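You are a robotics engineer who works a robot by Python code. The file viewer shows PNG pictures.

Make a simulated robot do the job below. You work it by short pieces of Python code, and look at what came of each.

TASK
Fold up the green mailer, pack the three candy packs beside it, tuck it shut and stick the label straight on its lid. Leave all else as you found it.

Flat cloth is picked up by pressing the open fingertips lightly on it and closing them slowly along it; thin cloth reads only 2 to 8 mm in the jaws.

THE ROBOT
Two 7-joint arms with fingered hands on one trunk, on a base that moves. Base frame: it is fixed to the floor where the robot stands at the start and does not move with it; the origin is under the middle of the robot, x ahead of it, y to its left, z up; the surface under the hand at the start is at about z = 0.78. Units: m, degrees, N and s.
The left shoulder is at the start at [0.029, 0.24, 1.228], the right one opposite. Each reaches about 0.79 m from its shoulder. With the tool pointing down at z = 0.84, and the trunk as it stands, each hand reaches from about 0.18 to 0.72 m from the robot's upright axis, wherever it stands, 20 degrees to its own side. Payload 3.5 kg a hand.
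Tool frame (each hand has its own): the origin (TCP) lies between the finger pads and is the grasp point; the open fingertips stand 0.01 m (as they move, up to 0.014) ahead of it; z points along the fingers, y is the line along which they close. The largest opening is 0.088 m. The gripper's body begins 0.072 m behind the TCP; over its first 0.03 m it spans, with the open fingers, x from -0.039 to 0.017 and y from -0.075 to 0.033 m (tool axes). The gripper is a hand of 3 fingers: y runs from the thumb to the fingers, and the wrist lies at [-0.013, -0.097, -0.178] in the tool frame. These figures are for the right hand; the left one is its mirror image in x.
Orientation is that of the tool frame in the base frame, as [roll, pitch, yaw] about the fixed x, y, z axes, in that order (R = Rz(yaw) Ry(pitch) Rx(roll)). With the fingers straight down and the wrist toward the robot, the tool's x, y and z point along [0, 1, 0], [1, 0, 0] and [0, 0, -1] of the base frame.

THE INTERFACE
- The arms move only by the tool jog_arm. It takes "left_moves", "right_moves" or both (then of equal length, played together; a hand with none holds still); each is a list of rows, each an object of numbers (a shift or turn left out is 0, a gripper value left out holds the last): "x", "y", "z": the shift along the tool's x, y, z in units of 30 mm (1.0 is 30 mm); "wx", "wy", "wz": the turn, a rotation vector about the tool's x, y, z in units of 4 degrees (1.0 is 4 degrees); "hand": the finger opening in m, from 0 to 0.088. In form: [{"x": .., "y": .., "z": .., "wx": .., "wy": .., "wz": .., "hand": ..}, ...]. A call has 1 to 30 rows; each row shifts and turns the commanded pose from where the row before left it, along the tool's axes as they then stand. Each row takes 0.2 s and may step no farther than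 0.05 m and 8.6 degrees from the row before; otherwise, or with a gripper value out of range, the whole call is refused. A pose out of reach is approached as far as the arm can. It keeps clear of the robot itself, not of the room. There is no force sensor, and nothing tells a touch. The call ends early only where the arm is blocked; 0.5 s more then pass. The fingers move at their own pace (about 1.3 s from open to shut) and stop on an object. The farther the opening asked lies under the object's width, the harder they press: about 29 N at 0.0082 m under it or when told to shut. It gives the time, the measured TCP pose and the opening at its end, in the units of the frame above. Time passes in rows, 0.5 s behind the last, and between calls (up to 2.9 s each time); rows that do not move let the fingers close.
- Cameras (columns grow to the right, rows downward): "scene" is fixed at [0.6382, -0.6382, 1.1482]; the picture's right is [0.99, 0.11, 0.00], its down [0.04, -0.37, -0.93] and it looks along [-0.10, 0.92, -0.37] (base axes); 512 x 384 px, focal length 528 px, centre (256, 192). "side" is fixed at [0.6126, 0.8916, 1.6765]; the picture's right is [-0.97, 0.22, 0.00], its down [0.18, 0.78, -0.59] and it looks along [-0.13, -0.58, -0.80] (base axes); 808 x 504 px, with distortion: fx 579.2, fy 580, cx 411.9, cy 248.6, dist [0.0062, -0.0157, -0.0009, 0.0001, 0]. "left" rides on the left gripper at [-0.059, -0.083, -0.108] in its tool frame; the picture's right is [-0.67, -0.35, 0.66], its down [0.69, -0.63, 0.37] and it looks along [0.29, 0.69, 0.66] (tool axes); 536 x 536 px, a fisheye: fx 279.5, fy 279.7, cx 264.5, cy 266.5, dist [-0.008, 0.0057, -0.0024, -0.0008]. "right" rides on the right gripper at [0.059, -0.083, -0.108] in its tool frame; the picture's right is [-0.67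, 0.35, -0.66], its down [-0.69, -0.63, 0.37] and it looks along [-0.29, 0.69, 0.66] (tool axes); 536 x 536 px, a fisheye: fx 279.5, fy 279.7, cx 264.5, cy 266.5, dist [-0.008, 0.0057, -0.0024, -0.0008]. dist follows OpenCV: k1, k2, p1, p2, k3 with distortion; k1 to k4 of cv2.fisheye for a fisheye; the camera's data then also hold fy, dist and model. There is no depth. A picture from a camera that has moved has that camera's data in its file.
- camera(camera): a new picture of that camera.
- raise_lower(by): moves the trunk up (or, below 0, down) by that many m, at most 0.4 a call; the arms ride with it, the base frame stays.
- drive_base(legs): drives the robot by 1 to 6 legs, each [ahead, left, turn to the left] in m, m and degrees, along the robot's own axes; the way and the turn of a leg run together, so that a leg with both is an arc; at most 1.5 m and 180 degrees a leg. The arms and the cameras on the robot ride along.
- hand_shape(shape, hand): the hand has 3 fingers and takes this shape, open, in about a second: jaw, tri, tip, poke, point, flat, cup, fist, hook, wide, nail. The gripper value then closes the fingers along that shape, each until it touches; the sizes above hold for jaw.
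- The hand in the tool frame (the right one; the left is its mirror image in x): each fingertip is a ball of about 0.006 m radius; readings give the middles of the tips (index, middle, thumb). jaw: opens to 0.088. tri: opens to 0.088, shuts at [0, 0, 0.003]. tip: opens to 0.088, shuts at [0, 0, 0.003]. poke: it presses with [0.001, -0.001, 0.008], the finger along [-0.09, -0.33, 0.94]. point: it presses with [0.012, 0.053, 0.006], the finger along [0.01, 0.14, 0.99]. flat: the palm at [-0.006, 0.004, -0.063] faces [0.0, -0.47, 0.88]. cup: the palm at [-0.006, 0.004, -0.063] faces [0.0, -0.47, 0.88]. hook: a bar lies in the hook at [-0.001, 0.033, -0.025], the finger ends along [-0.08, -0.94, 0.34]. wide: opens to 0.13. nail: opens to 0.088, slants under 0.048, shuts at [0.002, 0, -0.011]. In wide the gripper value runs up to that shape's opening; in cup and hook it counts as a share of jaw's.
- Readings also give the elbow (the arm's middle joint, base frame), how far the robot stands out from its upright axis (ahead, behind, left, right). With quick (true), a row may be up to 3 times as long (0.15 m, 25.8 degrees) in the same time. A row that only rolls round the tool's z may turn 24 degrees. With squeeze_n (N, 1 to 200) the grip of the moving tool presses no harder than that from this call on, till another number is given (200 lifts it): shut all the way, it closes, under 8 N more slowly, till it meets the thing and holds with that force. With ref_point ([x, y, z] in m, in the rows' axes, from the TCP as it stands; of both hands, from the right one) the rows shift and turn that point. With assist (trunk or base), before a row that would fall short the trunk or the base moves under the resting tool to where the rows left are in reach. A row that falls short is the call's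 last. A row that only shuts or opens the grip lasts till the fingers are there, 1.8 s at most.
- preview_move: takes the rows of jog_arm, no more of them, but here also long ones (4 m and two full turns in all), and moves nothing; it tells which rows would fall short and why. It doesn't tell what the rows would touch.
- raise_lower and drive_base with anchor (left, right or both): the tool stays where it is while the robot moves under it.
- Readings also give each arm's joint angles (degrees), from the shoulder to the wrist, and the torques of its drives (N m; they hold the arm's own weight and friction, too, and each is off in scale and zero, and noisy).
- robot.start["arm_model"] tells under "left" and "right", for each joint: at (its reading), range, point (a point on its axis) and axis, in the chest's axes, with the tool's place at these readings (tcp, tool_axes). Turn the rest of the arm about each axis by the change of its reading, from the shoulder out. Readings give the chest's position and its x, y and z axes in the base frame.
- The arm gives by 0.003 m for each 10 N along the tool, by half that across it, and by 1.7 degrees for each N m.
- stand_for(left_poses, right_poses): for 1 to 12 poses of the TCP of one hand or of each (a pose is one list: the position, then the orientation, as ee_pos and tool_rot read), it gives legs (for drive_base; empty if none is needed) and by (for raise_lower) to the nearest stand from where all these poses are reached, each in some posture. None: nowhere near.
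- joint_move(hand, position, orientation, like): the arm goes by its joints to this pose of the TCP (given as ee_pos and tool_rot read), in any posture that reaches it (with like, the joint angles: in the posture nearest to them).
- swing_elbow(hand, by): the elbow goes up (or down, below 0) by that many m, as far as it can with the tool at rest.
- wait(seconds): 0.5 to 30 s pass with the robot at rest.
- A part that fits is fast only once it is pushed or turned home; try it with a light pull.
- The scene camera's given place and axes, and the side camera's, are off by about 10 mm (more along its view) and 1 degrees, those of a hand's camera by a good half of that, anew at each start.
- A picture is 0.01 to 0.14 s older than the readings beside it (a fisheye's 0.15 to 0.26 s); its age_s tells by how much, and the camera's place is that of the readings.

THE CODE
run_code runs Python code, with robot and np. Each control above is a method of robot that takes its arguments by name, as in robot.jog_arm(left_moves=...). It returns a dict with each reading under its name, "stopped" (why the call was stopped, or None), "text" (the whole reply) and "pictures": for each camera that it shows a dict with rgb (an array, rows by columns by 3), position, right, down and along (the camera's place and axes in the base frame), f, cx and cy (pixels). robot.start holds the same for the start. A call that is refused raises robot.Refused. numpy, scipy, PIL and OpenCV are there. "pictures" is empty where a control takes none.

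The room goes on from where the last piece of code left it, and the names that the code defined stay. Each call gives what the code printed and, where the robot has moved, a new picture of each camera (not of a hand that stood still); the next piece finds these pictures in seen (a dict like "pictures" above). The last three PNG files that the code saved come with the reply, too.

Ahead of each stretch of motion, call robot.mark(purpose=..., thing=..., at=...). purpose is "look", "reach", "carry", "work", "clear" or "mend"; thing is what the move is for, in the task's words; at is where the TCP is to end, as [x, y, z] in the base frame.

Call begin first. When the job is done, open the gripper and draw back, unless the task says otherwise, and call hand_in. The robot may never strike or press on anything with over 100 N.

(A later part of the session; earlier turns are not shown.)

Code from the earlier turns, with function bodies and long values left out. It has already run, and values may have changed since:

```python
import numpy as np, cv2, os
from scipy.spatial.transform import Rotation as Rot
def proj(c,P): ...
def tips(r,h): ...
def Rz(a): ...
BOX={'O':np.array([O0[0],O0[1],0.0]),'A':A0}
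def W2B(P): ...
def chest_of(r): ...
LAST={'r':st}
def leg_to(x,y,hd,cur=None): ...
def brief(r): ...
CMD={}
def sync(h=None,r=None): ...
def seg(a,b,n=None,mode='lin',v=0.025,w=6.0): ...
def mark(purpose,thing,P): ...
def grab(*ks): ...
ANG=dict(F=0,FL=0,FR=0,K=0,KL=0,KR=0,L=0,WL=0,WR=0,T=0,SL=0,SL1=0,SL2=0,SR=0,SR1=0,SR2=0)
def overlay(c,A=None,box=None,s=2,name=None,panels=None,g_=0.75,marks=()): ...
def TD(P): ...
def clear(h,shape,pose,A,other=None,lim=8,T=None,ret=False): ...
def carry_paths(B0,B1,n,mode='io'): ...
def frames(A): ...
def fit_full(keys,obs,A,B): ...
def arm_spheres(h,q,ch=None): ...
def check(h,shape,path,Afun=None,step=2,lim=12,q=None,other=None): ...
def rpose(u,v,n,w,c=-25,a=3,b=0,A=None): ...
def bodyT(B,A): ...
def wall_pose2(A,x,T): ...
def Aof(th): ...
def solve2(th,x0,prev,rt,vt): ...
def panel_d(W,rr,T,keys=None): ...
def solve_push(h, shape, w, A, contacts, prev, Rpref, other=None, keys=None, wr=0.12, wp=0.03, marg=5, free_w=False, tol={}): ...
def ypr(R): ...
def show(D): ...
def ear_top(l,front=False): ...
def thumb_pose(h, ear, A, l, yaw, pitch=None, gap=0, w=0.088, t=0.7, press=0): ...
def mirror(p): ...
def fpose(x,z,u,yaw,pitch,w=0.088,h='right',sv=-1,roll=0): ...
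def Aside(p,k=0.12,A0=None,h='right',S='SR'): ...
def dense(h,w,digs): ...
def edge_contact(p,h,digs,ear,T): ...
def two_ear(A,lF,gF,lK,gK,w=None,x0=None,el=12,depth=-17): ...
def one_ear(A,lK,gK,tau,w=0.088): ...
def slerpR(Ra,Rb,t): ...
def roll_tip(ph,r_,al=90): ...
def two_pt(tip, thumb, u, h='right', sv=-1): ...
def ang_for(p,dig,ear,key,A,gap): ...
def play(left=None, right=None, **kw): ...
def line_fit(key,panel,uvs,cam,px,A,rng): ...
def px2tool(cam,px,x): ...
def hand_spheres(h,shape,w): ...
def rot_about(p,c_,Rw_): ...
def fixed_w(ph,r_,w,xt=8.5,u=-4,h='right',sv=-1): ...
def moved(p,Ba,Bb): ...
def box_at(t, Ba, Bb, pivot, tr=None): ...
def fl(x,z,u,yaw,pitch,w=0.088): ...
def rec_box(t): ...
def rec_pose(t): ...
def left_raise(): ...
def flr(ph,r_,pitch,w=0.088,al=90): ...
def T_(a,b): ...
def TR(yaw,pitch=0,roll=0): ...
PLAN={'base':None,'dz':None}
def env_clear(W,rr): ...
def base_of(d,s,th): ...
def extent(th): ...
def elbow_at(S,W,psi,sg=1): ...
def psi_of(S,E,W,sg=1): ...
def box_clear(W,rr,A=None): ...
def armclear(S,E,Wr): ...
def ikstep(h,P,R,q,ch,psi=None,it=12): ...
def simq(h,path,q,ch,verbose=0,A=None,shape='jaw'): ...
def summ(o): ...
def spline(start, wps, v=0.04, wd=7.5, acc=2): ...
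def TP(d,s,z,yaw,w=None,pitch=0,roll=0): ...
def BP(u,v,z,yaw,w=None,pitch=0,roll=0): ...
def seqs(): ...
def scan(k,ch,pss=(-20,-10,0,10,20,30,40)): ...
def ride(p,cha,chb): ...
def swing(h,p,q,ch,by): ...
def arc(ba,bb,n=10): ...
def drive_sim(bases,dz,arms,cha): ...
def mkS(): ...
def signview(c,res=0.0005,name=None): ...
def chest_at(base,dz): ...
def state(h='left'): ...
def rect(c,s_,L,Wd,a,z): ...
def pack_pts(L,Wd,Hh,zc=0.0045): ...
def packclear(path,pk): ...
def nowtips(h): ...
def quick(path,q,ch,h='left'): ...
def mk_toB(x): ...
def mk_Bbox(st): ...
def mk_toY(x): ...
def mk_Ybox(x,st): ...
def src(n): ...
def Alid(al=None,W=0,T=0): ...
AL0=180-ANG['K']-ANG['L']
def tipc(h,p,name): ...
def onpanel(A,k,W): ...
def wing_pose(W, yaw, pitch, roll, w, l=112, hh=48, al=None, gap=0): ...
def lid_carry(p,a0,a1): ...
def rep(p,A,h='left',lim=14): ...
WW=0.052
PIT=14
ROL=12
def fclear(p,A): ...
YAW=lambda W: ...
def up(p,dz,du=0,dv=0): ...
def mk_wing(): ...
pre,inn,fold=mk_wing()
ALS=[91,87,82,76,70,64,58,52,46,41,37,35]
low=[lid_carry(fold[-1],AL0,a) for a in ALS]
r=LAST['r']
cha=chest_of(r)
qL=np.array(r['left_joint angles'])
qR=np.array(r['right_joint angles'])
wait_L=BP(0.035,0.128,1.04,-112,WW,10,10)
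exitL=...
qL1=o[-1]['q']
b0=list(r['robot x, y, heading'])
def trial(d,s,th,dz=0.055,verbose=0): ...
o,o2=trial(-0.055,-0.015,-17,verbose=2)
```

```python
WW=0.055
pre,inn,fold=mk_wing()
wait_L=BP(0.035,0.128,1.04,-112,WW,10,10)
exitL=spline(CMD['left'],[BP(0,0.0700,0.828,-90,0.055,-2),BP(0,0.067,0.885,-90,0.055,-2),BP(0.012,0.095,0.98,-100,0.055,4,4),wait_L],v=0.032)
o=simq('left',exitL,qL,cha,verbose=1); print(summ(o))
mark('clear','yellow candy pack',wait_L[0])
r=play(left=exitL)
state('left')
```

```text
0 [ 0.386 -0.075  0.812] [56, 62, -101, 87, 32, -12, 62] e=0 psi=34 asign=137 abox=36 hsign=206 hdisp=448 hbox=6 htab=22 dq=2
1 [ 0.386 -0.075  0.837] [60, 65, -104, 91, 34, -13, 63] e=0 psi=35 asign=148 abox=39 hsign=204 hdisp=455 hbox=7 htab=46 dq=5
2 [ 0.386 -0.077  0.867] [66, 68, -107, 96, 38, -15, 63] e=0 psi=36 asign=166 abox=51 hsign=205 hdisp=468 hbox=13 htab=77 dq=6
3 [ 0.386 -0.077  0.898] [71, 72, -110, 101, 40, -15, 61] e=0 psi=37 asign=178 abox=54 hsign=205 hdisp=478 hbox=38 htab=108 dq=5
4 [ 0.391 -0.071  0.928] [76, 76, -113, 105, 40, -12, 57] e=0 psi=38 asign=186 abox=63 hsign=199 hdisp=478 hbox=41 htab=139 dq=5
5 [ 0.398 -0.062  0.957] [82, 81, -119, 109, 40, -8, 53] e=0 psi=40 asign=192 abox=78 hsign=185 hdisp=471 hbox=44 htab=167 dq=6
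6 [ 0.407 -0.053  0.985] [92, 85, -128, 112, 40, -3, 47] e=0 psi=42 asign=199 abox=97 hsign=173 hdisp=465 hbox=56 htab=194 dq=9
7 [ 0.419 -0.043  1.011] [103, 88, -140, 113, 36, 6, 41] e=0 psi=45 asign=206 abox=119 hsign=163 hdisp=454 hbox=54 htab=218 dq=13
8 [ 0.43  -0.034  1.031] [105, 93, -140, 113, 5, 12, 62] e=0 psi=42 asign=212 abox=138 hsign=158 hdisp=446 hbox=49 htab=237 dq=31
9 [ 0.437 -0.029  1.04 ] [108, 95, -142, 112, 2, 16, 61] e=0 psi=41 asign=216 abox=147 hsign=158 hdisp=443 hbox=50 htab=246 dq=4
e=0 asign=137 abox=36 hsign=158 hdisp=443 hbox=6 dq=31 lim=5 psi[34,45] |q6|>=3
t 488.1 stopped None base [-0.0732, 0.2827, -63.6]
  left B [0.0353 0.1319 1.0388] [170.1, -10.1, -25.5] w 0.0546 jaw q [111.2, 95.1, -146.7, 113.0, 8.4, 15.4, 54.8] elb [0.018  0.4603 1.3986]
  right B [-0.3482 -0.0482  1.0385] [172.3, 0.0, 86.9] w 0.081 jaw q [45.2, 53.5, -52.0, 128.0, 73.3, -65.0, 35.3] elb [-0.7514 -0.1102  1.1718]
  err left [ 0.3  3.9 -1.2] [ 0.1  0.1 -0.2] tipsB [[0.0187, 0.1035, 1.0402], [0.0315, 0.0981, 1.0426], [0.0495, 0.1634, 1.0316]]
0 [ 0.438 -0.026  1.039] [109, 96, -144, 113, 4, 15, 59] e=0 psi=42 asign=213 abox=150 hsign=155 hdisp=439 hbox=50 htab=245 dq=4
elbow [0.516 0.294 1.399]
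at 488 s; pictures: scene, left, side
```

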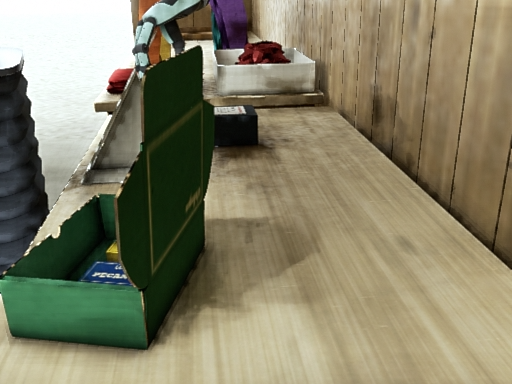

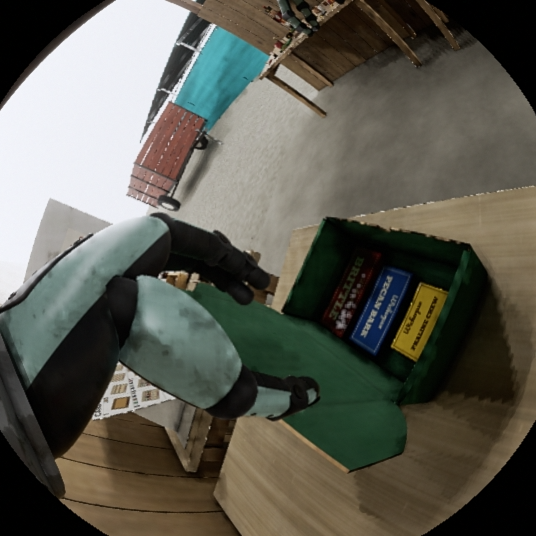

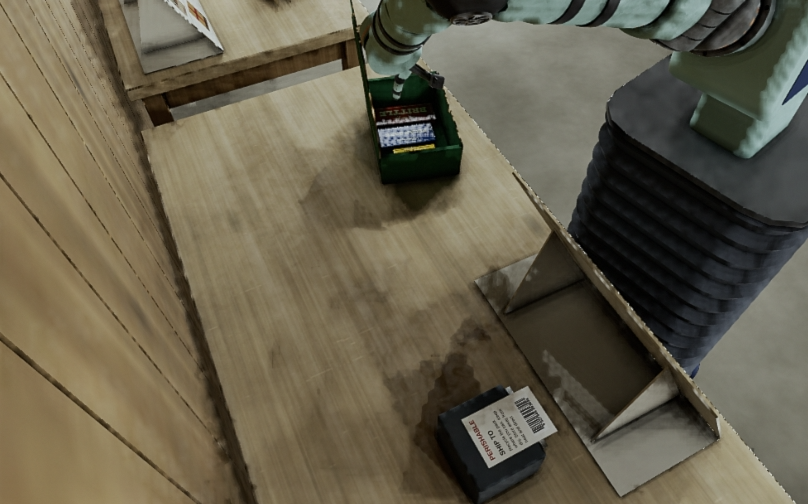

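```python
print(CMD['right'][2], r['right_gripper'] if 'right_gripper' in r else [k for k in r.keys()])
cha=chest_of(r); qL=np.array(r['left_joint angles']); qR=np.array(r['right_joint angles']); b0=list(r['robot x, y, heading'])
S2=base_of(-0.045,-0.018,-17); q=qL.copy()
for b in arc(b0,S2,10):
    PLAN.update(base=b,dz=0.055); cc=chest_at(b,0.055); o=simq('left',[wait_L],q,cc)[0]; q=o['q']; pR=ride(CMD['right'],cha,cc); o2=simq('right',[pR],qR,cc)[0]
    td=TD([b[0],b[1],0]); Wa,ra=arm_spheres('left',q,cc); n,Cn,rr=hand_spheres('right','jaw',0.088); Wr=pR[0]+Cn@pR[1].T
    print(np.round(td[:2],3),round(b[2]-13),'gap',round((0.212-td[0]-extent(b[2]-13))*1000),np.round(q),'asign',round(o['asign']),'R',np.round(W2B(pR[0]),3),'hbox',round(o2['hbox']),'RtoLarm',round(((np.linalg.norm(Wr[:,None]-Wa,axis=-1)-rr[:,None]-ra).min())*1000),clear('right','jaw',pR,ANG,other=('left','jaw',wait_L)))
PLAN.update(base=None,dz=None); print(leg_to(*S2))
```

```text
0.088 ['stopped', 'text', 'time_s', 'left_ee_pos', 'left_tool_rot', 'left_gripper_width', 'left_shape', 'left_fingertips', 'left_joint angles', 'left_joint torques', 'left_elbow', 'right_ee_pos', 'right_tool_rot', 'right_gripper_width', 'right_shape', 'right_fingertips', 'right_joint angles', 'right_joint torques', 'right_elbow', "left joints allow a turn about the tool's z of", 'trunk travel left (down, up)', 'robot x, y, heading', 'stands out', 'chest position', 'chest axes', 'pictures']
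[-0.026  0.265] -71 gap 50 [ 107.   89. -142.  108.    9.   21.   52.] asign 215 R [-0.326 -0.06   1.039] hbox 261 RtoLarm 430 
[-0.041  0.236] -65 gap 57 [ 105.   84. -139.  105.    8.   26.   50.] asign 214 R [-0.298 -0.073  1.039] hbox 241 RtoLarm 417 
[-0.053  0.206] -59 gap 63 [ 104.   79. -138.  101.    6.   30.   48.] asign 213 R [-0.269 -0.083  1.039] hbox 224 RtoLarm 403 
[-0.062  0.174] -53 gap 67 [ 104.   74. -136.   98.    4.   34.   47.] asign 212 R [-0.239 -0.09   1.039] hbox 208 RtoLarm 387 
[-0.068  0.142] -47 gap 69 [ 103.   70. -135.   95.    2.   39.   45.] asign 212 R [-0.209 -0.094  1.039] hbox 196 RtoLarm 370 
[-0.07   0.109] -41 gap 69 [ 103.   65. -134.   93.    0.   43.   44.] asign 211 R [-0.178 -0.095  1.039] hbox 187 RtoLarm 353 
[-0.069  0.077] -35 gap 68 [ 102.   61. -132.   90.   -2.   47.   42.] asign 210 R [-0.147 -0.092  1.039] hbox 182 RtoLarm 334 
[-0.064  0.044] -29 gap 64 [ 102.   57. -131.   88.   -4.   50.   40.] asign 210 R [-0.117 -0.086  1.039] hbox 165 RtoLarm 315 
[-0.056  0.013] -23 gap 59 [ 102.   54. -130.   86.   -6.   54.   38.] asign 210 R [-0.088 -0.077  1.039] hbox 139 RtoLarm 295 
[-0.045 -0.018] -17 gap 52 [ 103.   50. -129.   85.   -8.   57.   37.] asign 210 R [-0.06  -0.066  1.039] hbox 115 RtoLarm 274 
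[0.20973872568055843, -0.2504644431550547, 59.6]
at 488 s; pictures: none, as the robot has not moved
```

```python
mark('reach','green mailer lid',wait_L[0])
r=robot.drive_base(legs=[leg_to(*S2)],anchor='left'); LAST['r']=r; sync(); brief(r)
print(TD([*r['robot x, y, heading'][:2],0]),r['robot x, y, heading'][2]-13,r['trunk travel left (down, up)'],r['right_fingertips'],r['left_fingertips'])
state('left'); state('right')
```

```text
t 498.1 stopped None base [-0.0268, -0.023, -2.2]
  left B [0.0398 0.155  1.04  ] [170.0, -10.1, -24.0] w 0.0546 jaw q [103.2, 51.2, -129.6, 86.2, -8.2, 56.4, 36.2] elb [-0.1299  0.3777  1.3831]
  right B [-0.0447 -0.0454  1.039 ] [172.2, 0.1, 148.3] w 0.081 jaw q [45.0, 53.6, -52.0, 128.2, 73.1, -65.1, 35.5] elb [-0.1811 -0.4288  1.1699]
[-0.0313 -0.0164  0.    ] -15.2 [-0.358, 0.097] [[0.0051, 0.048, 0.0031], [-0.0099, 0.0504, 0.0041], [0.0, -0.0495, 0.0011]] [[-0.0046, 0.0324, 0.0034], [0.0095, 0.0327, 0.0035], [0.0002, -0.0352, 0.0013]]
0 [ 0.449 -0.005  1.04 ] [103, 50, -129, 85, -8, 57, 36] e=0 psi=50 asign=198 abox=169 hsign=140 hdisp=422 hbox=53 htab=246 dq=1
elbow [0.351 0.257 1.383]
0 [ 0.31  -0.172  1.039] [45, 54, -52, 128, 73, -65, 35] e=0 psi=-17 asign=522 abox=185 hsign=385 hdisp=655 hbox=101 htab=244 dq=1
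elbow [ 0.069 -0.5    1.17 ]
at 498 s; pictures: scene, right, left, side
```

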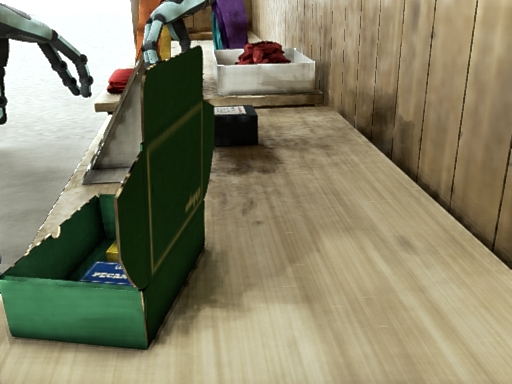

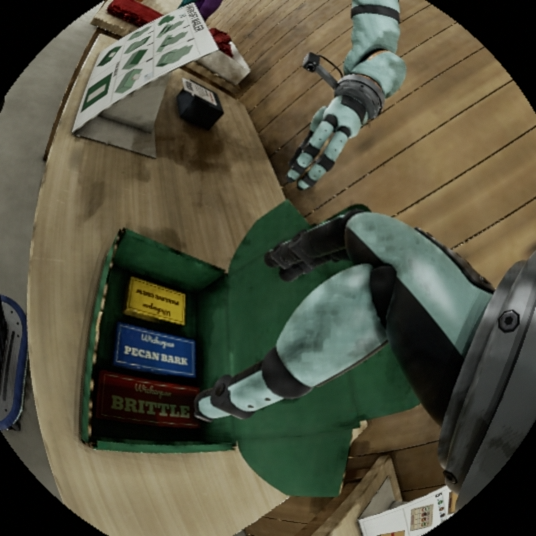

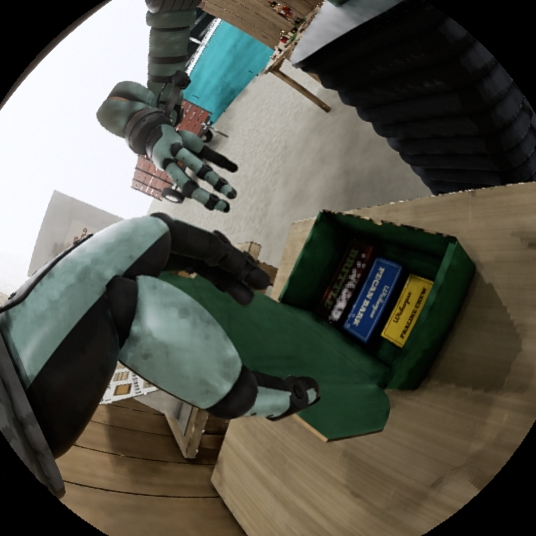

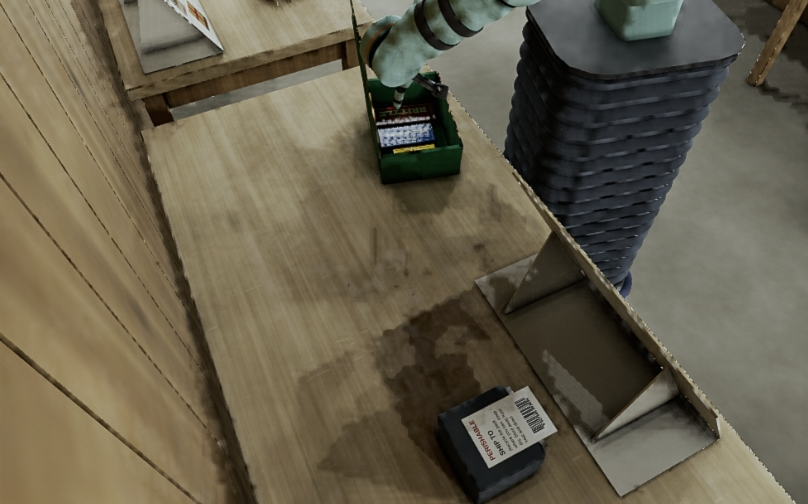

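```python
cs=grab('scene','side','left','right')
PN=['F','K','L','T','WL','WR','SL','SR','SL1','SR1']
overlay(cs['right'],box=(60,170,440,520),s=3,name='o1.png',panels=PN)
overlay(cs['left'],box=(150,190,500,460),s=3,name='o2.png',panels=PN)
overlay(cs['scene'],box=(0,30,260,360),s=3,name='o3.png',panels=PN)
```

```text
at 502 s; pictures: o1.png, o2.png, o3.png
```

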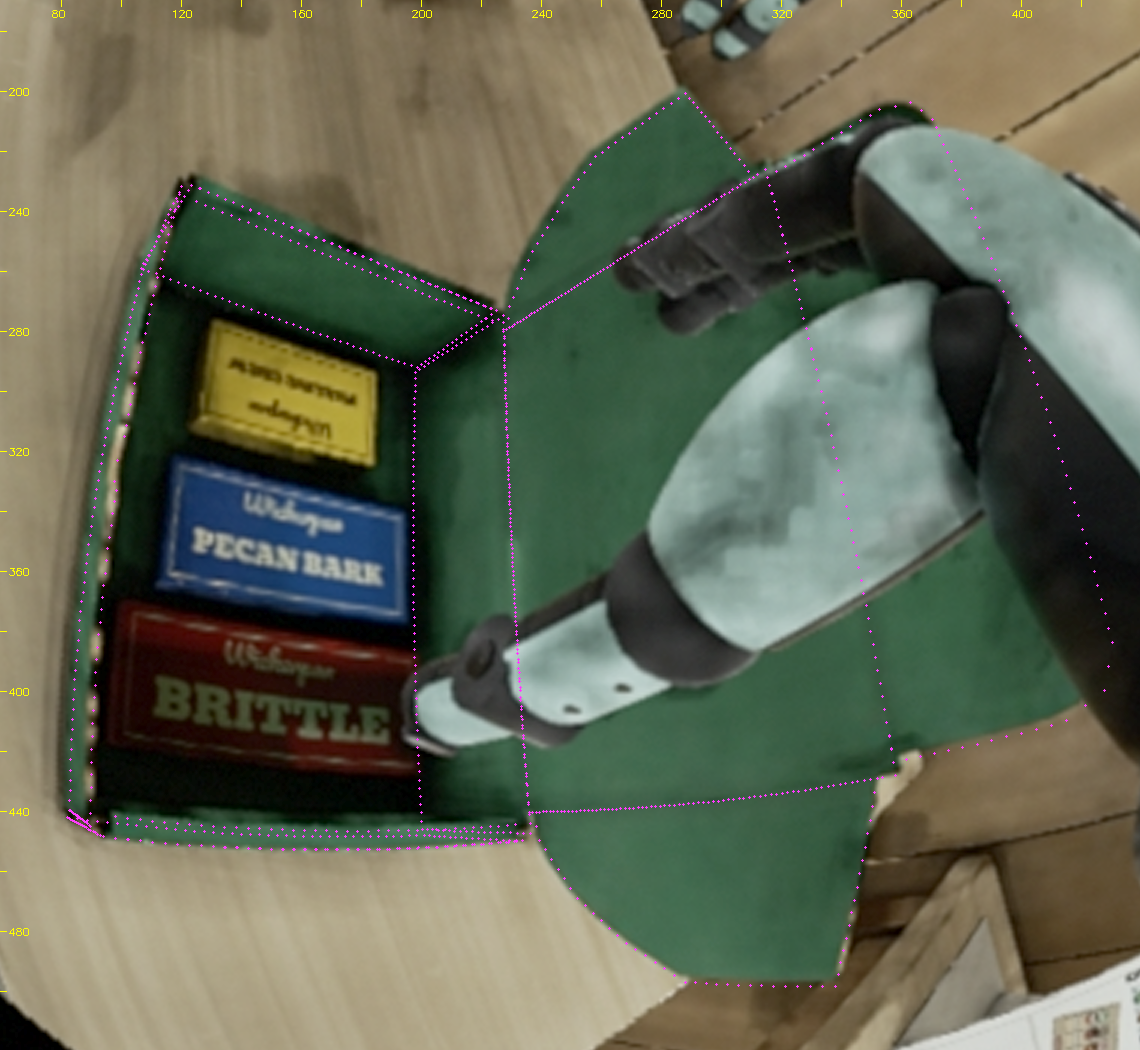

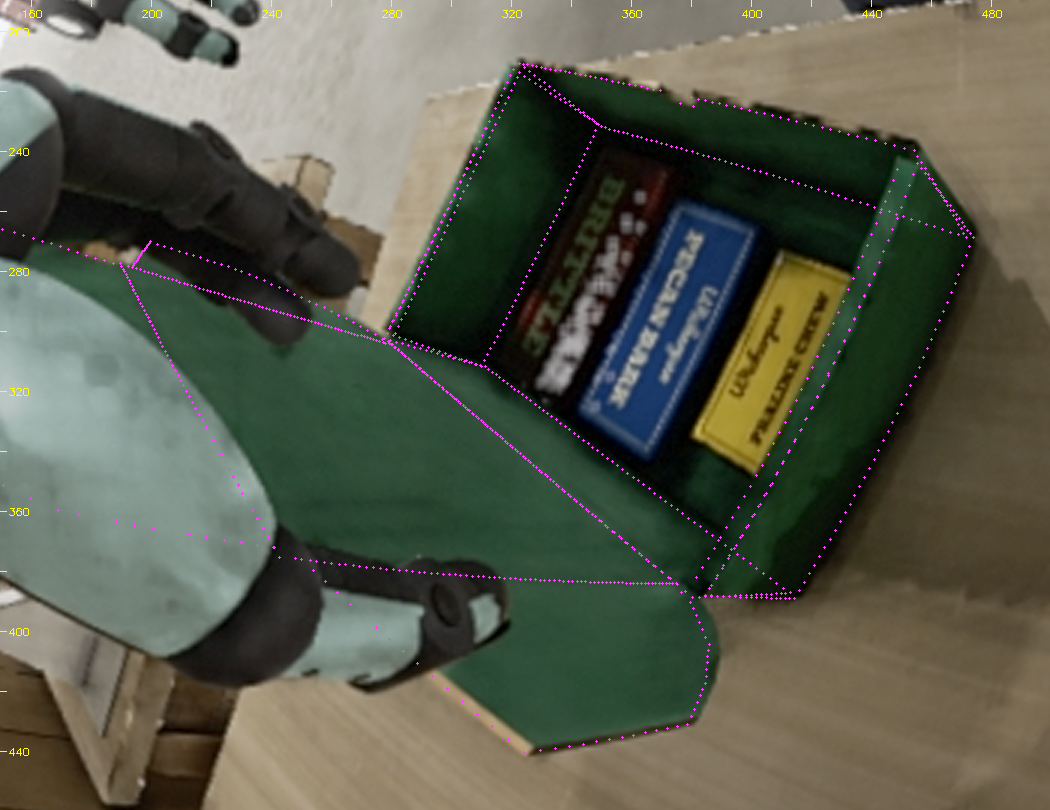

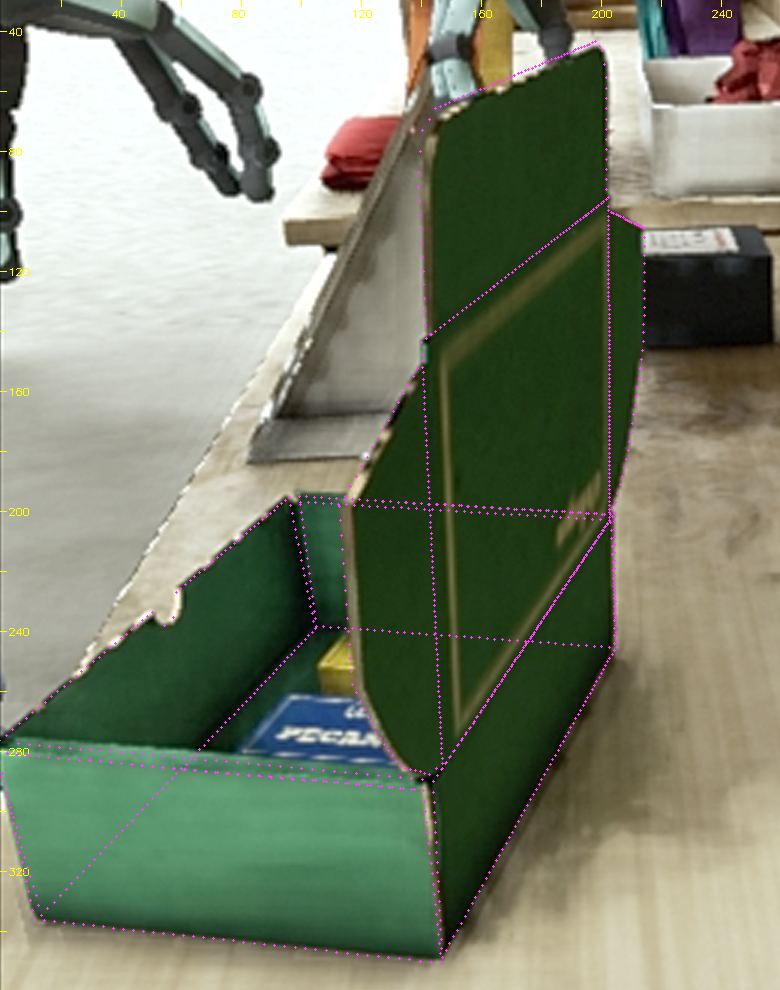

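```python
ANG['L']=-0.2; AL0=180-ANG['K']-ANG['L']
pre,inn,fold=mk_wing(); low=[lid_carry(fold[-1],AL0,a) for a in ALS]
r=LAST['r']; cha=chest_of(r); qL=np.array(r['left_joint angles']); qR=np.array(r['right_joint angles'])
def stretch(path,n,start):
    # resample a path to n rows
    from scipy.spatial.transform import Slerp
    pts=[start]+list(path); t=np.linspace(0,1,len(pts)); sl=Slerp(t,Rot.from_matrix([p[1] for p in pts])); P=np.array([p[0] for p in pts]); ws=[p[2] for p in pts]
    return [[np.array([np.interp(x,t,P[:,k]) for k in range(3)]),sl(x).as_matrix(),float(np.interp(x,t,ws))] for x in np.linspace(0,1,n+1)[1:]]
aR=spline(CMD['right'],[BP(0.02,-0.115,1.042,100,0.055,10,-6),mirror(pre)],v=0.035,wd=7)
aL=stretch(spline(CMD['left'],[pre],v=0.02,wd=4),len(aR),CMD['left'])
print(len(aR))
for h,pa,q,f_ in (('left',aL,qL,lambda p:p),('right',aR,qR,mirror)):
    full=pa+[f_(p) for p in seg(pre,inn,n=4)+fold+low]
    o=simq(h,full,q,cha,verbose=2); print(summ(o))
for p in aR: print(rep(p,Alid(),'right',lim=20),end=';')
play(left=aL+seg(pre,inn,n=4)+fold,right=aR+[mirror(p) for p in seg(pre,inn,n=4)+fold],preview=True);
```

```text
12
0 [ 0.451 -0.006  1.04 ] [102, 50, -129, 84, -9, 58, 35] e=0 psi=50 asign=199 abox=168 hsign=142 hdisp=422 hbox=52 htab=245 dq=2
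2 [ 0.456 -0.01   1.039] [101, 48, -128, 80, -11, 63, 33] e=0 psi=50 asign=203 abox=164 hsign=148 hdisp=421 hbox=45 htab=244 dq=3
4 [ 0.464 -0.016  1.037] [99, 45, -127, 73, -13, 70, 29] e=0 psi=50 asign=208 abox=159 hsign=159 hdisp=422 hbox=37 htab=242 dq=4
6 [ 0.472 -0.022  1.036] [97, 42, -127, 66, -16, 78, 24] e=0 psi=50 asign=212 abox=155 hsign=172 hdisp=424 hbox=30 htab=240 dq=4
8 [ 0.48  -0.027  1.035] [95, 38, -126, 58, -20, 86, 19] e=0 psi=50 asign=213 abox=152 hsign=186 hdisp=427 hbox=25 htab=238 dq=4
10 [ 0.486 -0.031  1.034] [94, 35, -126, 52, -22, 93, 16] e=0 psi=51 asign=212 abox=151 hsign=196 hdisp=430 hbox=20 htab=237 dq=2
12 [ 0.487 -0.033  1.02 ] [92, 33, -126, 48, -23, 95, 14] e=0 psi=51 asign=203 abox=144 hsign=196 hdisp=424 hbox=15 htab=223 dq=2
14 [ 0.488 -0.035  0.992] [88, 30, -125, 43, -23, 96, 12] e=0 psi=51 asign=185 abox=131 hsign=193 hdisp=412 hbox=9 htab=196 dq=3
16 [ 0.488 -0.039  0.979] [88, 34, -124, 52, -16, 81, 21] e=0 psi=49 asign=173 abox=126 hsign=178 hdisp=404 hbox=2 htab=182 dq=16
18 [ 0.483 -0.039  0.979] [89, 41, -122, 67, -7, 60, 32] e=0 psi=46 asign=163 abox=124 hsign=157 hdisp=404 hbox=-7 htab=183 dq=9
20 [ 0.475 -0.04   0.98 ] [90, 47, -121, 80, 3, 40, 40] e=0 psi=43 asign=150 abox=125 hsign=148 hdisp=415 hbox=6 htab=183 dq=10
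22 [ 0.467 -0.044  0.981] [89, 52, -117, 91, 13, 20, 46] e=0 psi=39 asign=139 abox=129 hsign=150 hdisp=424 hbox=5 htab=184 dq=10
24 [ 0.459 -0.051  0.981] [85, 54, -112, 99, 20, 4, 50] e=0 psi=32 asign=133 abox=128 hsign=148 hdisp=435 hbox=6 htab=185 dq=7
26 [ 0.448 -0.061  0.982] [84, 54, -109, 101, 22, -2, 51] e=0 psi=29 asign=135 abox=124 hsign=156 hdisp=447 hbox=12 htab=185 dq=2
28 [ 0.442 -0.072  0.982] [84, 53, -108, 102, 23, -5, 52] e=0 psi=28 asign=140 abox=118 hsign=164 hdisp=457 hbox=16 htab=185 dq=1
30 [ 0.439 -0.079  0.982] [84, 52, -107, 102, 24, -6, 53] e=0 psi=28 asign=143 abox=113 hsign=170 hdisp=464 hbox=16 htab=185 dq=0
32 [ 0.426 -0.075  0.978] [74, 54, -98, 108, 18, -15, 51] e=0 psi=19 asign=117 abox=131 hsign=157 hdisp=457 hbox=30 htab=180 dq=6
34 [ 0.405 -0.069  0.967] [57, 55, -85, 114, 3, -25, 50] e=0 psi=6 asign=82 abox=166 hsign=141 hdisp=446 hbox=53 htab=168 dq=9
36 [ 0.385 -0.063  0.95 ] [40, 53, -76, 117, -17, -29, 48] e=0 psi=-6 asign=73 abox=171 hsign=135 hdisp=436 hbox=75 htab=150 dq=11
38 [ 0.369 -0.058  0.929] [23, 48, -67, 113, -45, -25, 50] e=0 psi=-19 asign=83 abox=141 hsign=128 hdisp=425 hbox=54 htab=109 dq=15
40 [ 0.357 -0.054  0.908] [9, 39, -56, 106, -96, -17, 75] e=0 psi=-35 asign=94 abox=118 hsign=120 hdisp=417 hbox=33 htab=63 dq=29
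42 [ 0.353 -0.053  0.895] [12, 39, -63, 100, -107, -29, 89] e=0 psi=-30 asign=87 abox=109 hsign=114 hdisp=415 hbox=20 htab=37 dq=4
e=0 asign=72 abox=109 hsign=114 hdisp=403 hbox=-7 dq=29 lim=18 psi[-35,51] |q6|>=0
0 [ 0.312 -0.179  1.04 ] [45, 55, -52, 127, 76, -62, 29] e=0 psi=-16 asign=529 abox=182 hsign=391 hdisp=660 hbox=101 htab=245 dq=6
2 [ 0.322 -0.208  1.041] [47, 60, -51, 119, 95, -56, 0] e=0 psi=-12 asign=563 abox=167 hsign=420 hdisp=688 hbox=93 htab=246 dq=16
4 [ 0.337 -0.237  1.042] [48, 59, -50, 109, 116, -61, -28] e=0 psi=-11 asign=594 abox=155 hsign=451 hdisp=716 hbox=80 htab=247 dq=13
6 [ 0.355 -0.261  1.042] [50, 56, -48, 97, 132, -75, -46] e=0 psi=-14 asign=619 abox=147 hsign=476 hdisp=737 hbox=64 htab=247 dq=8
8 [ 0.378 -0.282  1.039] [54, 50, -48, 81, 145, -91, -61] e=0 psi=-16 asign=642 abox=146 hsign=495 hdisp=752 hbox=37 htab=243 dq=8
10 [ 0.401 -0.297  1.034] [60, 43, -50, 62, 155, -108, -70] e=0 psi=-18 asign=659 abox=149 hsign=512 hdisp=763 hbox=24 htab=238 dq=9
12 [ 0.407 -0.299  1.02 ] [61, 40, -50, 56, 156, -112, -74] e=0 psi=-18 asign=658 abox=144 hsign=514 hdisp=761 hbox=15 htab=223 dq=2
14 [ 0.409 -0.298  0.992] [59, 37, -50, 51, 154, -111, -78] e=0 psi=-19 asign=652 abox=131 hsign=514 hdisp=754 hbox=9 htab=196 dq=2
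16 [ 0.411 -0.295  0.979] [55, 40, -49, 58, 147, -99, -77] e=0 psi=-19 asign=650 abox=126 hsign=510 hdisp=747 hbox=2 htab=182 dq=12
18 [ 0.406 -0.292  0.979] [49, 45, -47, 72, 139, -82, -70] e=0 psi=-18 asign=645 abox=124 hsign=508 hdisp=745 hbox=-7 htab=183 dq=8
20 [ 0.401 -0.287  0.98 ] [44, 50, -47, 84, 127, -65, -61] e=0 psi=-16 asign=634 abox=125 hsign=503 hdisp=741 hbox=6 htab=183 dq=8
22 [ 0.396 -0.279  0.981] [42, 54, -50, 95, 112, -49, -46] e=0 psi=-13 asign=615 abox=129 hsign=494 hdisp=735 hbox=5 htab=184 dq=8
24 [ 0.393 -0.269  0.981] [42, 57, -54, 102, 93, -39, -26] e=0 psi=-10 asign=594 abox=128 hsign=484 hdisp=727 hbox=6 htab=185 dq=10
26 [ 0.39  -0.255  0.982] [42, 56, -55, 105, 84, -39, -17] e=0 psi=-11 asign=578 abox=124 hsign=470 hdisp=714 hbox=12 htab=185 dq=3
28 [ 0.39  -0.242  0.982] [43, 54, -55, 106, 81, -40, -13] e=0 psi=-12 asign=566 abox=118 hsign=457 hdisp=701 hbox=16 htab=185 dq=2
30 [ 0.392 -0.235  0.982] [43, 53, -55, 106, 79, -40, -11] e=0 psi=-13 asign=558 abox=113 hsign=450 hdisp=694 hbox=16 htab=185 dq=1
32 [ 0.38  -0.231  0.978] [37, 53, -53, 111, 66, -38, -8] e=0 psi=-15 asign=553 abox=131 hsign=445 hdisp=692 hbox=30 htab=180 dq=9
34 [ 0.358 -0.224  0.967] [25, 51, -48, 117, 45, -34, -7] e=0 psi=-22 asign=547 abox=166 hsign=437 hdisp=688 hbox=53 htab=168 dq=11
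36 [ 0.338 -0.218  0.95 ] [12, 46, -44, 119, 25, -26, -13] e=0 psi=-31 asign=539 abox=171 hsign=429 hdisp=684 hbox=75 htab=150 dq=10
38 [ 0.322 -0.213  0.929] [1, 39, -41, 115, 7, -12, -23] e=0 psi=-40 asign=532 abox=141 hsign=423 hdisp=681 hbox=54 htab=116 dq=9
40 [ 0.311 -0.21   0.908] [-6, 32, -37, 107, -7, 6, -35] e=0 psi=-49 asign=524 abox=118 hsign=418 hdisp=679 hbox=33 htab=74 dq=9
42 [ 0.306 -0.209  0.895] [-8, 28, -36, 102, -13, 17, -42] e=0 psi=-54 asign=519 abox=109 hsign=416 hdisp=678 hbox=20 htab=53 dq=4
e=0 asign=519 abox=109 hsign=391 hdisp=660 hbox=-7 dq=16 lim=7 psi[-54,-10] |q6|>=2
;;;;;;;;;;; middle0-T:17;32 rows; every row is in reach
left fingertips at the last pose, as now bent (base frame): [[0.448, -0.011, 0.985], [0.461, -0.007, 0.988], [0.437, 0.055, 0.971]]
right fingertips at the last pose, as now bent (base frame): [[0.448, -0.094, 0.989], [0.462, -0.097, 0.992], [0.418, -0.185, 0.969]]
at 504 s; pictures: scene, side
```

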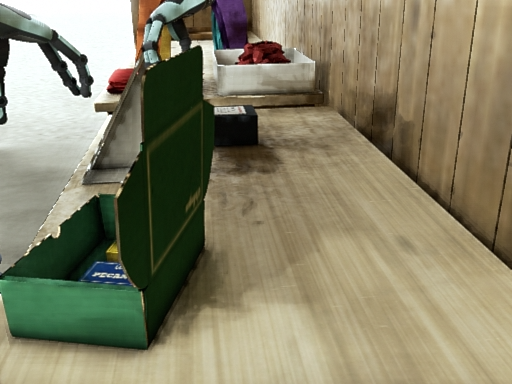

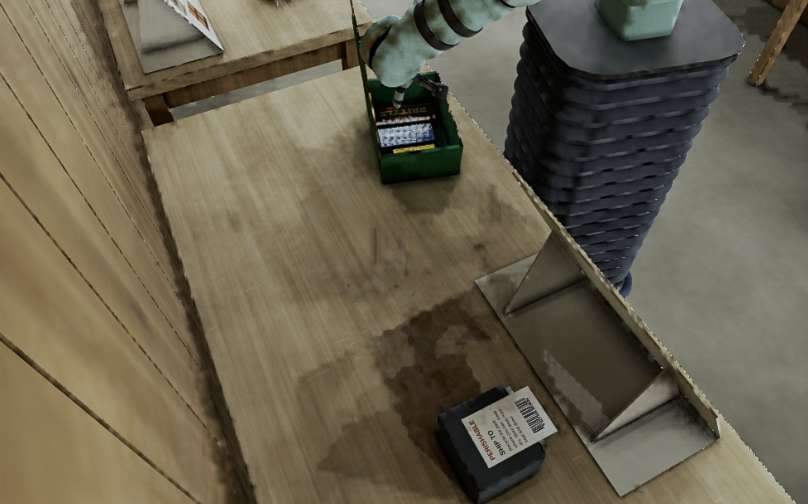

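```python
pre2=seg(pre,inn,n=4)[0]
aR=spline(CMD['right'],[BP(0.02,-0.115,1.044,100,0.055,10,-6),mirror(up(pre,0.003,-0.006,0)),mirror(pre2)],v=0.035,wd=7)
aL=stretch(spline(CMD['left'],[up(pre,0.003,-0.006,0),pre2],v=0.015,wd=4),len(aR),CMD['left'])
print([rep(p,Alid(),'right',lim=14) for p in aR[-4:]],[rep(p,Alid(),'left',lim=14) for p in aL[-4:]])
mark('reach','green mailer lid wings',pre2[0])
r=play(left=aL,right=aR)
```

```text
['', '', '', ' thumb0-WR:14'] ['', '', '', ' thumb0-WL:14']
t 508.7 stopped None base [-0.0268, -0.0229, -2.2]
  left B [0.0847 0.1396 1.0202] [165.9, -12.0, -41.7] w 0.0546 jaw q [91.5, 34.5, -123.3, 50.4, -24.8, 93.3, 14.9] elb [-0.0941  0.3162  1.3055]
  right B [ 0.0837 -0.1391  1.0207] [166.0, 11.9, -145.6] w 0.0558 jaw q [58.3, 39.1, -44.7, 57.8, 153.3, -114.6, -70.3] elb [-0.1206 -0.3487  1.1861]
  err left [-0.   0.6  0.6] [-0.1  0.  -0.1] tipsB [[0.0606, 0.1175, 1.0237], [0.0713, 0.1087, 1.0266], [0.1073, 0.1648, 1.0106]]
  err right [-1.1 -0.2  1.1] [-0.   0.1 -0.1] tipsB [[0.0595, -0.1163, 1.0231], [0.0703, -0.1078, 1.0277], [0.1057, -0.1629, 1.0097]]
at 509 s; pictures: scene, right, left, side
```

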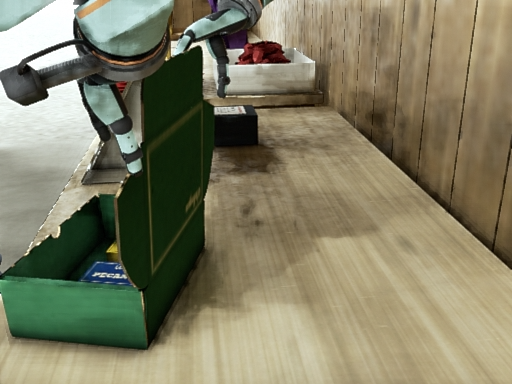

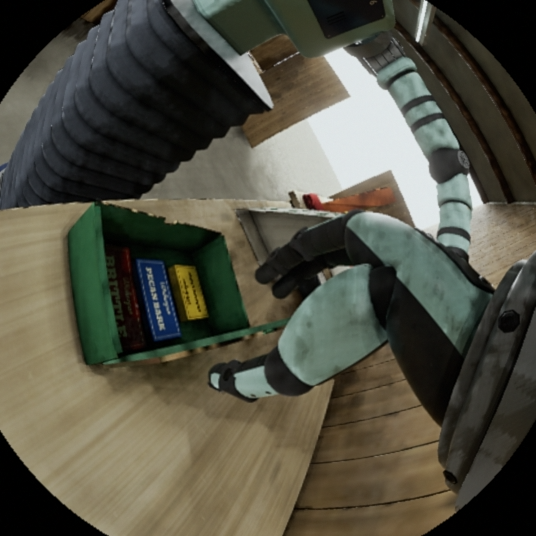

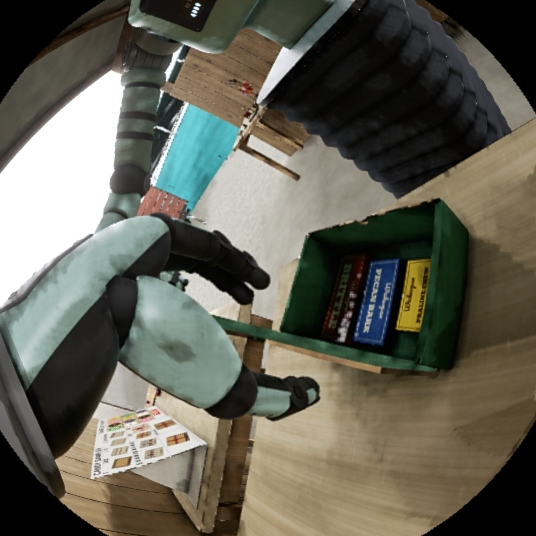

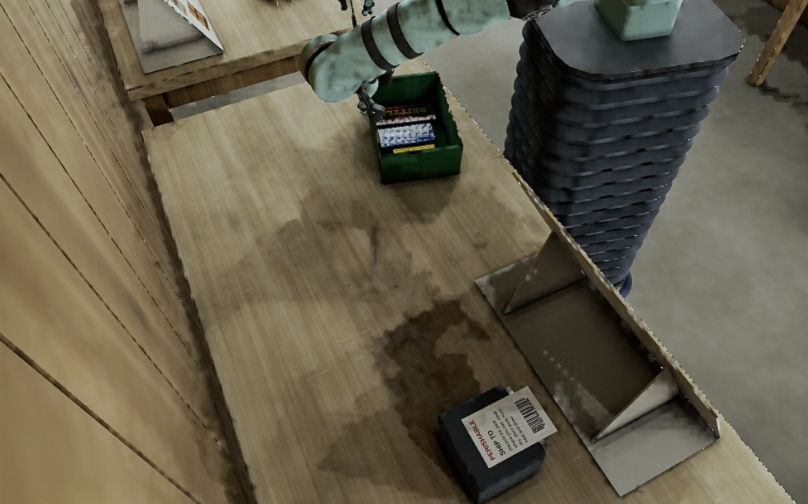

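```python
cs=grab('scene','left','right')
r=LAST['r']
overlay(cs['right'],box=(100,270,320,420),s=5,name='o1.png',panels=['L','T','WL','WR','K'],marks=[proj(cs['right'],t) for t in tips(r,'right')])
overlay(cs['left'],box=(220,270,450,420),s=5,name='o2.png',panels=['L','T','WL','WR','K'],marks=[proj(cs['left'],t) for t in tips(r,'left')])
overlay(cs['scene'],box=(80,50,260,230),s=5,name='o3.png',panels=['L','T','WL','WR','K'],marks=[proj(cs['scene'],t) for h in ('left','right') for t in tips(r,h)])
for h in ('left','right'): print(h,[np.round(onpanel(ANG,'L',t)-[157,0,0],1) for t in tips(r,h)])
```

```text
Traceback (most recent call last):
  File "code226", line 3, in <module>
    overlay(cs['right'],box=(100,270,320,420),s=5,name='o1.png',panels=['L','T','WL','WR','K'],marks=[proj(cs['right'],t) for t in tips(r,'right')])
    ~~~~~~~^^^^^^^^^^^^^^^^^^^^^^^^^^^^^^^^^^^^^^^^^^^^^^^^^^^^^^^^^^^^^^^^^^^^^^^^^^^^^^^^^^^^^^^^^^^^^^^^^^^^^^^^^^^^^^^^^^^^^^^^^^^^^^^^^^^^^^^^^
  File "code22", line 31, in overlay
    im=gam(crop(c,(x0+x1)/2,(y0+y1)/2,x1-x0,y1-y0,s,marks,grid=20 if s<5 else 10),g_); T=frames(A)
           ~~~~^^^^^^^^^^^^^^^^^^^^^^^^^^^^^^^^^^^^^^^^^^^^^^^^^^^^^^^^^^^^^^^^^^
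  File "code3", line 18, in crop
    uv=proj(c,P); X=int(round((uv[0]-x0)*s+(s-1)/2)); Y=int(round((uv[1]-y0)*s+(s-1)/2))
  File "code2", line 6, in proj
    P=np.asarray(P,float); q=(P-np.array(c['position']))@camR(c)
                              ~^~~~~~~~~~~~~~~~~~~~~~~~
ValueError: operands could not be broadcast together with shapes (2,) (3,)
at 509 s; pictures: none, as the robot has not moved
```

```python
overlay(cs['right'],box=(100,270,320,420),s=5,name='o1.png',panels=['L','T','WL','WR','K'],marks=list(tips(r,'right')))
overlay(cs['left'],box=(220,270,450,420),s=5,name='o2.png',panels=['L','T','WL','WR','K'],marks=list(tips(r,'left')))
overlay(cs['scene'],box=(80,50,260,230),s=5,name='o3.png',panels=['L','T','WL','WR','K'],marks=[t for h in ('left','right') for t in tips(r,h)])
for h in ('left','right'): print(h,[np.round(onpanel(ANG,'L',t)-[157,0,0],1) for t in tips(r,h)])
```

```text
left [array([164.5, 117.5,  33.1]), array([168. , 108.7,  22.6]), array([153.9, 164.8, -14.2])]
right [array([ 163.8, -116.3,   34.1]), array([ 168.9, -107.8,   23.6]), array([ 152.9, -162.9,  -12.7])]
at 509 s; pictures: o1.png, o2.png, o3.png
```

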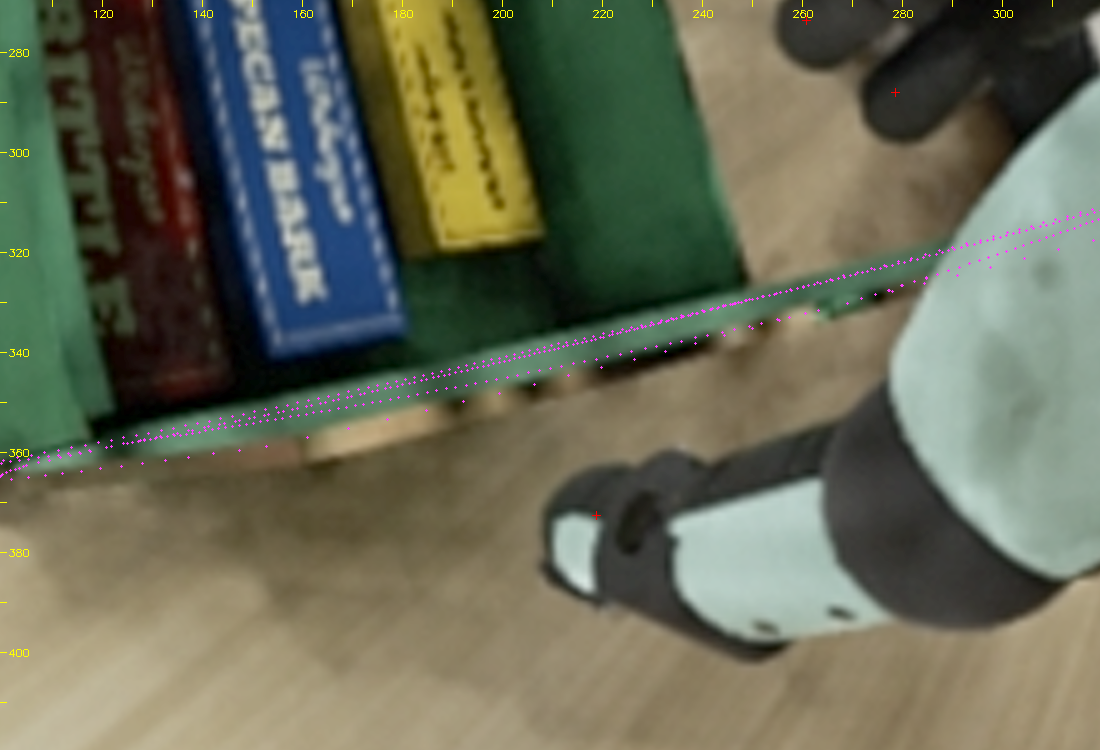

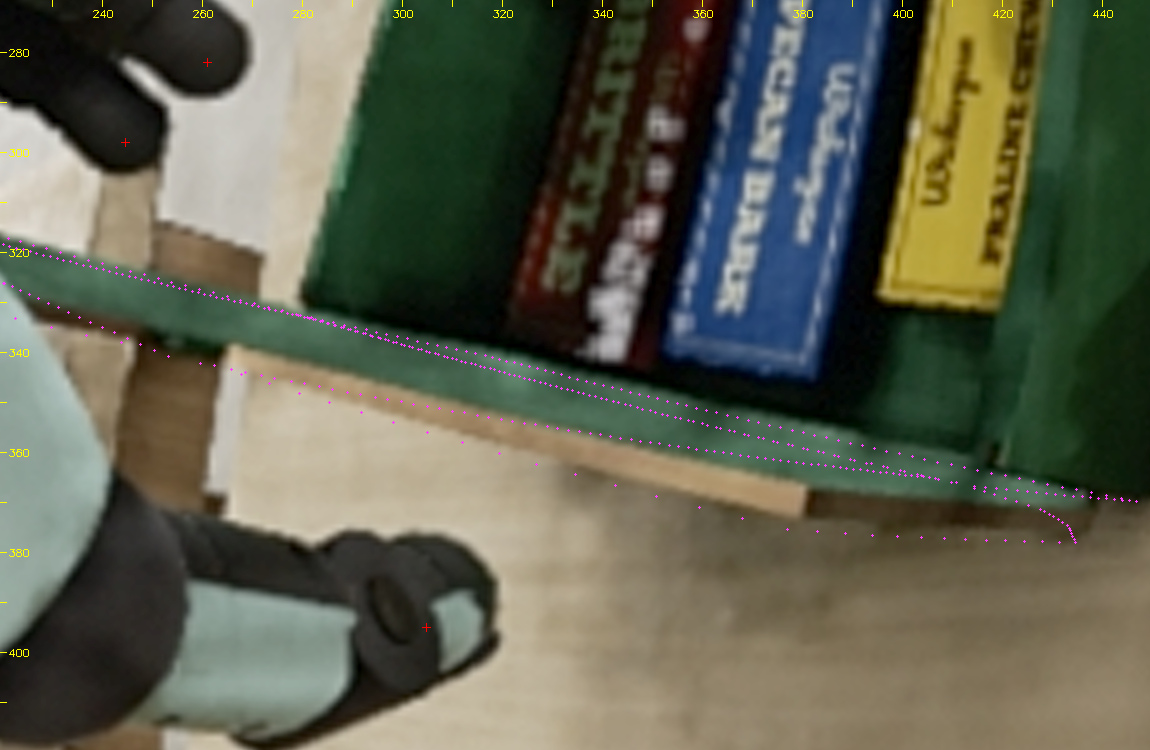

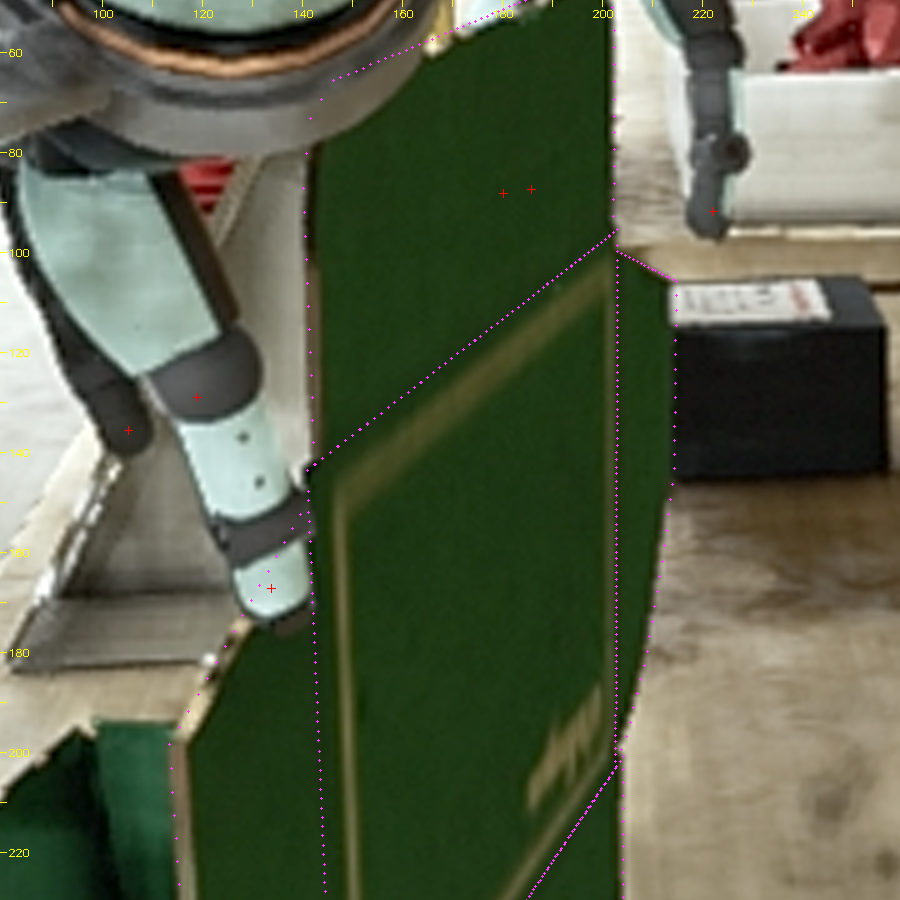

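```python
inn2=wing_pose(0,-126,PIT,ROL,WW,gap=5)
pL=spline(CMD['left'],[inn2]+fold,v=0.014,wd=6.0)
# keep the steps of the last (sliding) part small
pR=[mirror(p) for p in pL]
print(len(pL),[round(float(np.linalg.norm(b[0]-a[0]))*1000) for a,b in zip([CMD['left']]+pL[:-1],pL)])
mark('work','green mailer lid wings',pL[-1][0])
tau0={h:list(r[h+'_joint torques']) for h in ('left','right')}
r=play(left=pL,right=pR)
```

```text
16 [9, 16, 13, 4, 2, 2, 4, 4, 4, 4, 4, 6, 11, 14, 11, 4]
t 512.5 stopped None base [-0.0268, -0.0229, -2.2]
  left B [0.0478 0.0832 0.9818] [166.3, -12.0, 16.1] w 0.0564 jaw q [84.1, 52.3, -107.7, 103.5, 22.0, -6.5, 54.8] elb [-0.1357  0.4044  1.3036]
  right B [ 0.0506 -0.0815  0.9795] [165.8, 12.0, 156.1] w 0.056 jaw q [36.1, 48.2, -44.9, 106.1, 79.1, -49.0, -12.6] elb [-0.205  -0.4191  1.1278]
  err left [-3.6  1.9 -0. ] [ 0.3 -0.   0.1] tipsB [[0.0537, 0.051, 0.9851], [0.0671, 0.0555, 0.9885], [0.0383, 0.1187, 0.9711]]
  err right [-0.8 -0.1 -2.3] [-0.2 -0.   0.1] tipsB [[0.0573, -0.0489, 0.982], [0.0698, -0.0524, 0.9866], [0.0422, -0.1133, 0.969]]
at 512 s; pictures: scene, right, left, side
```

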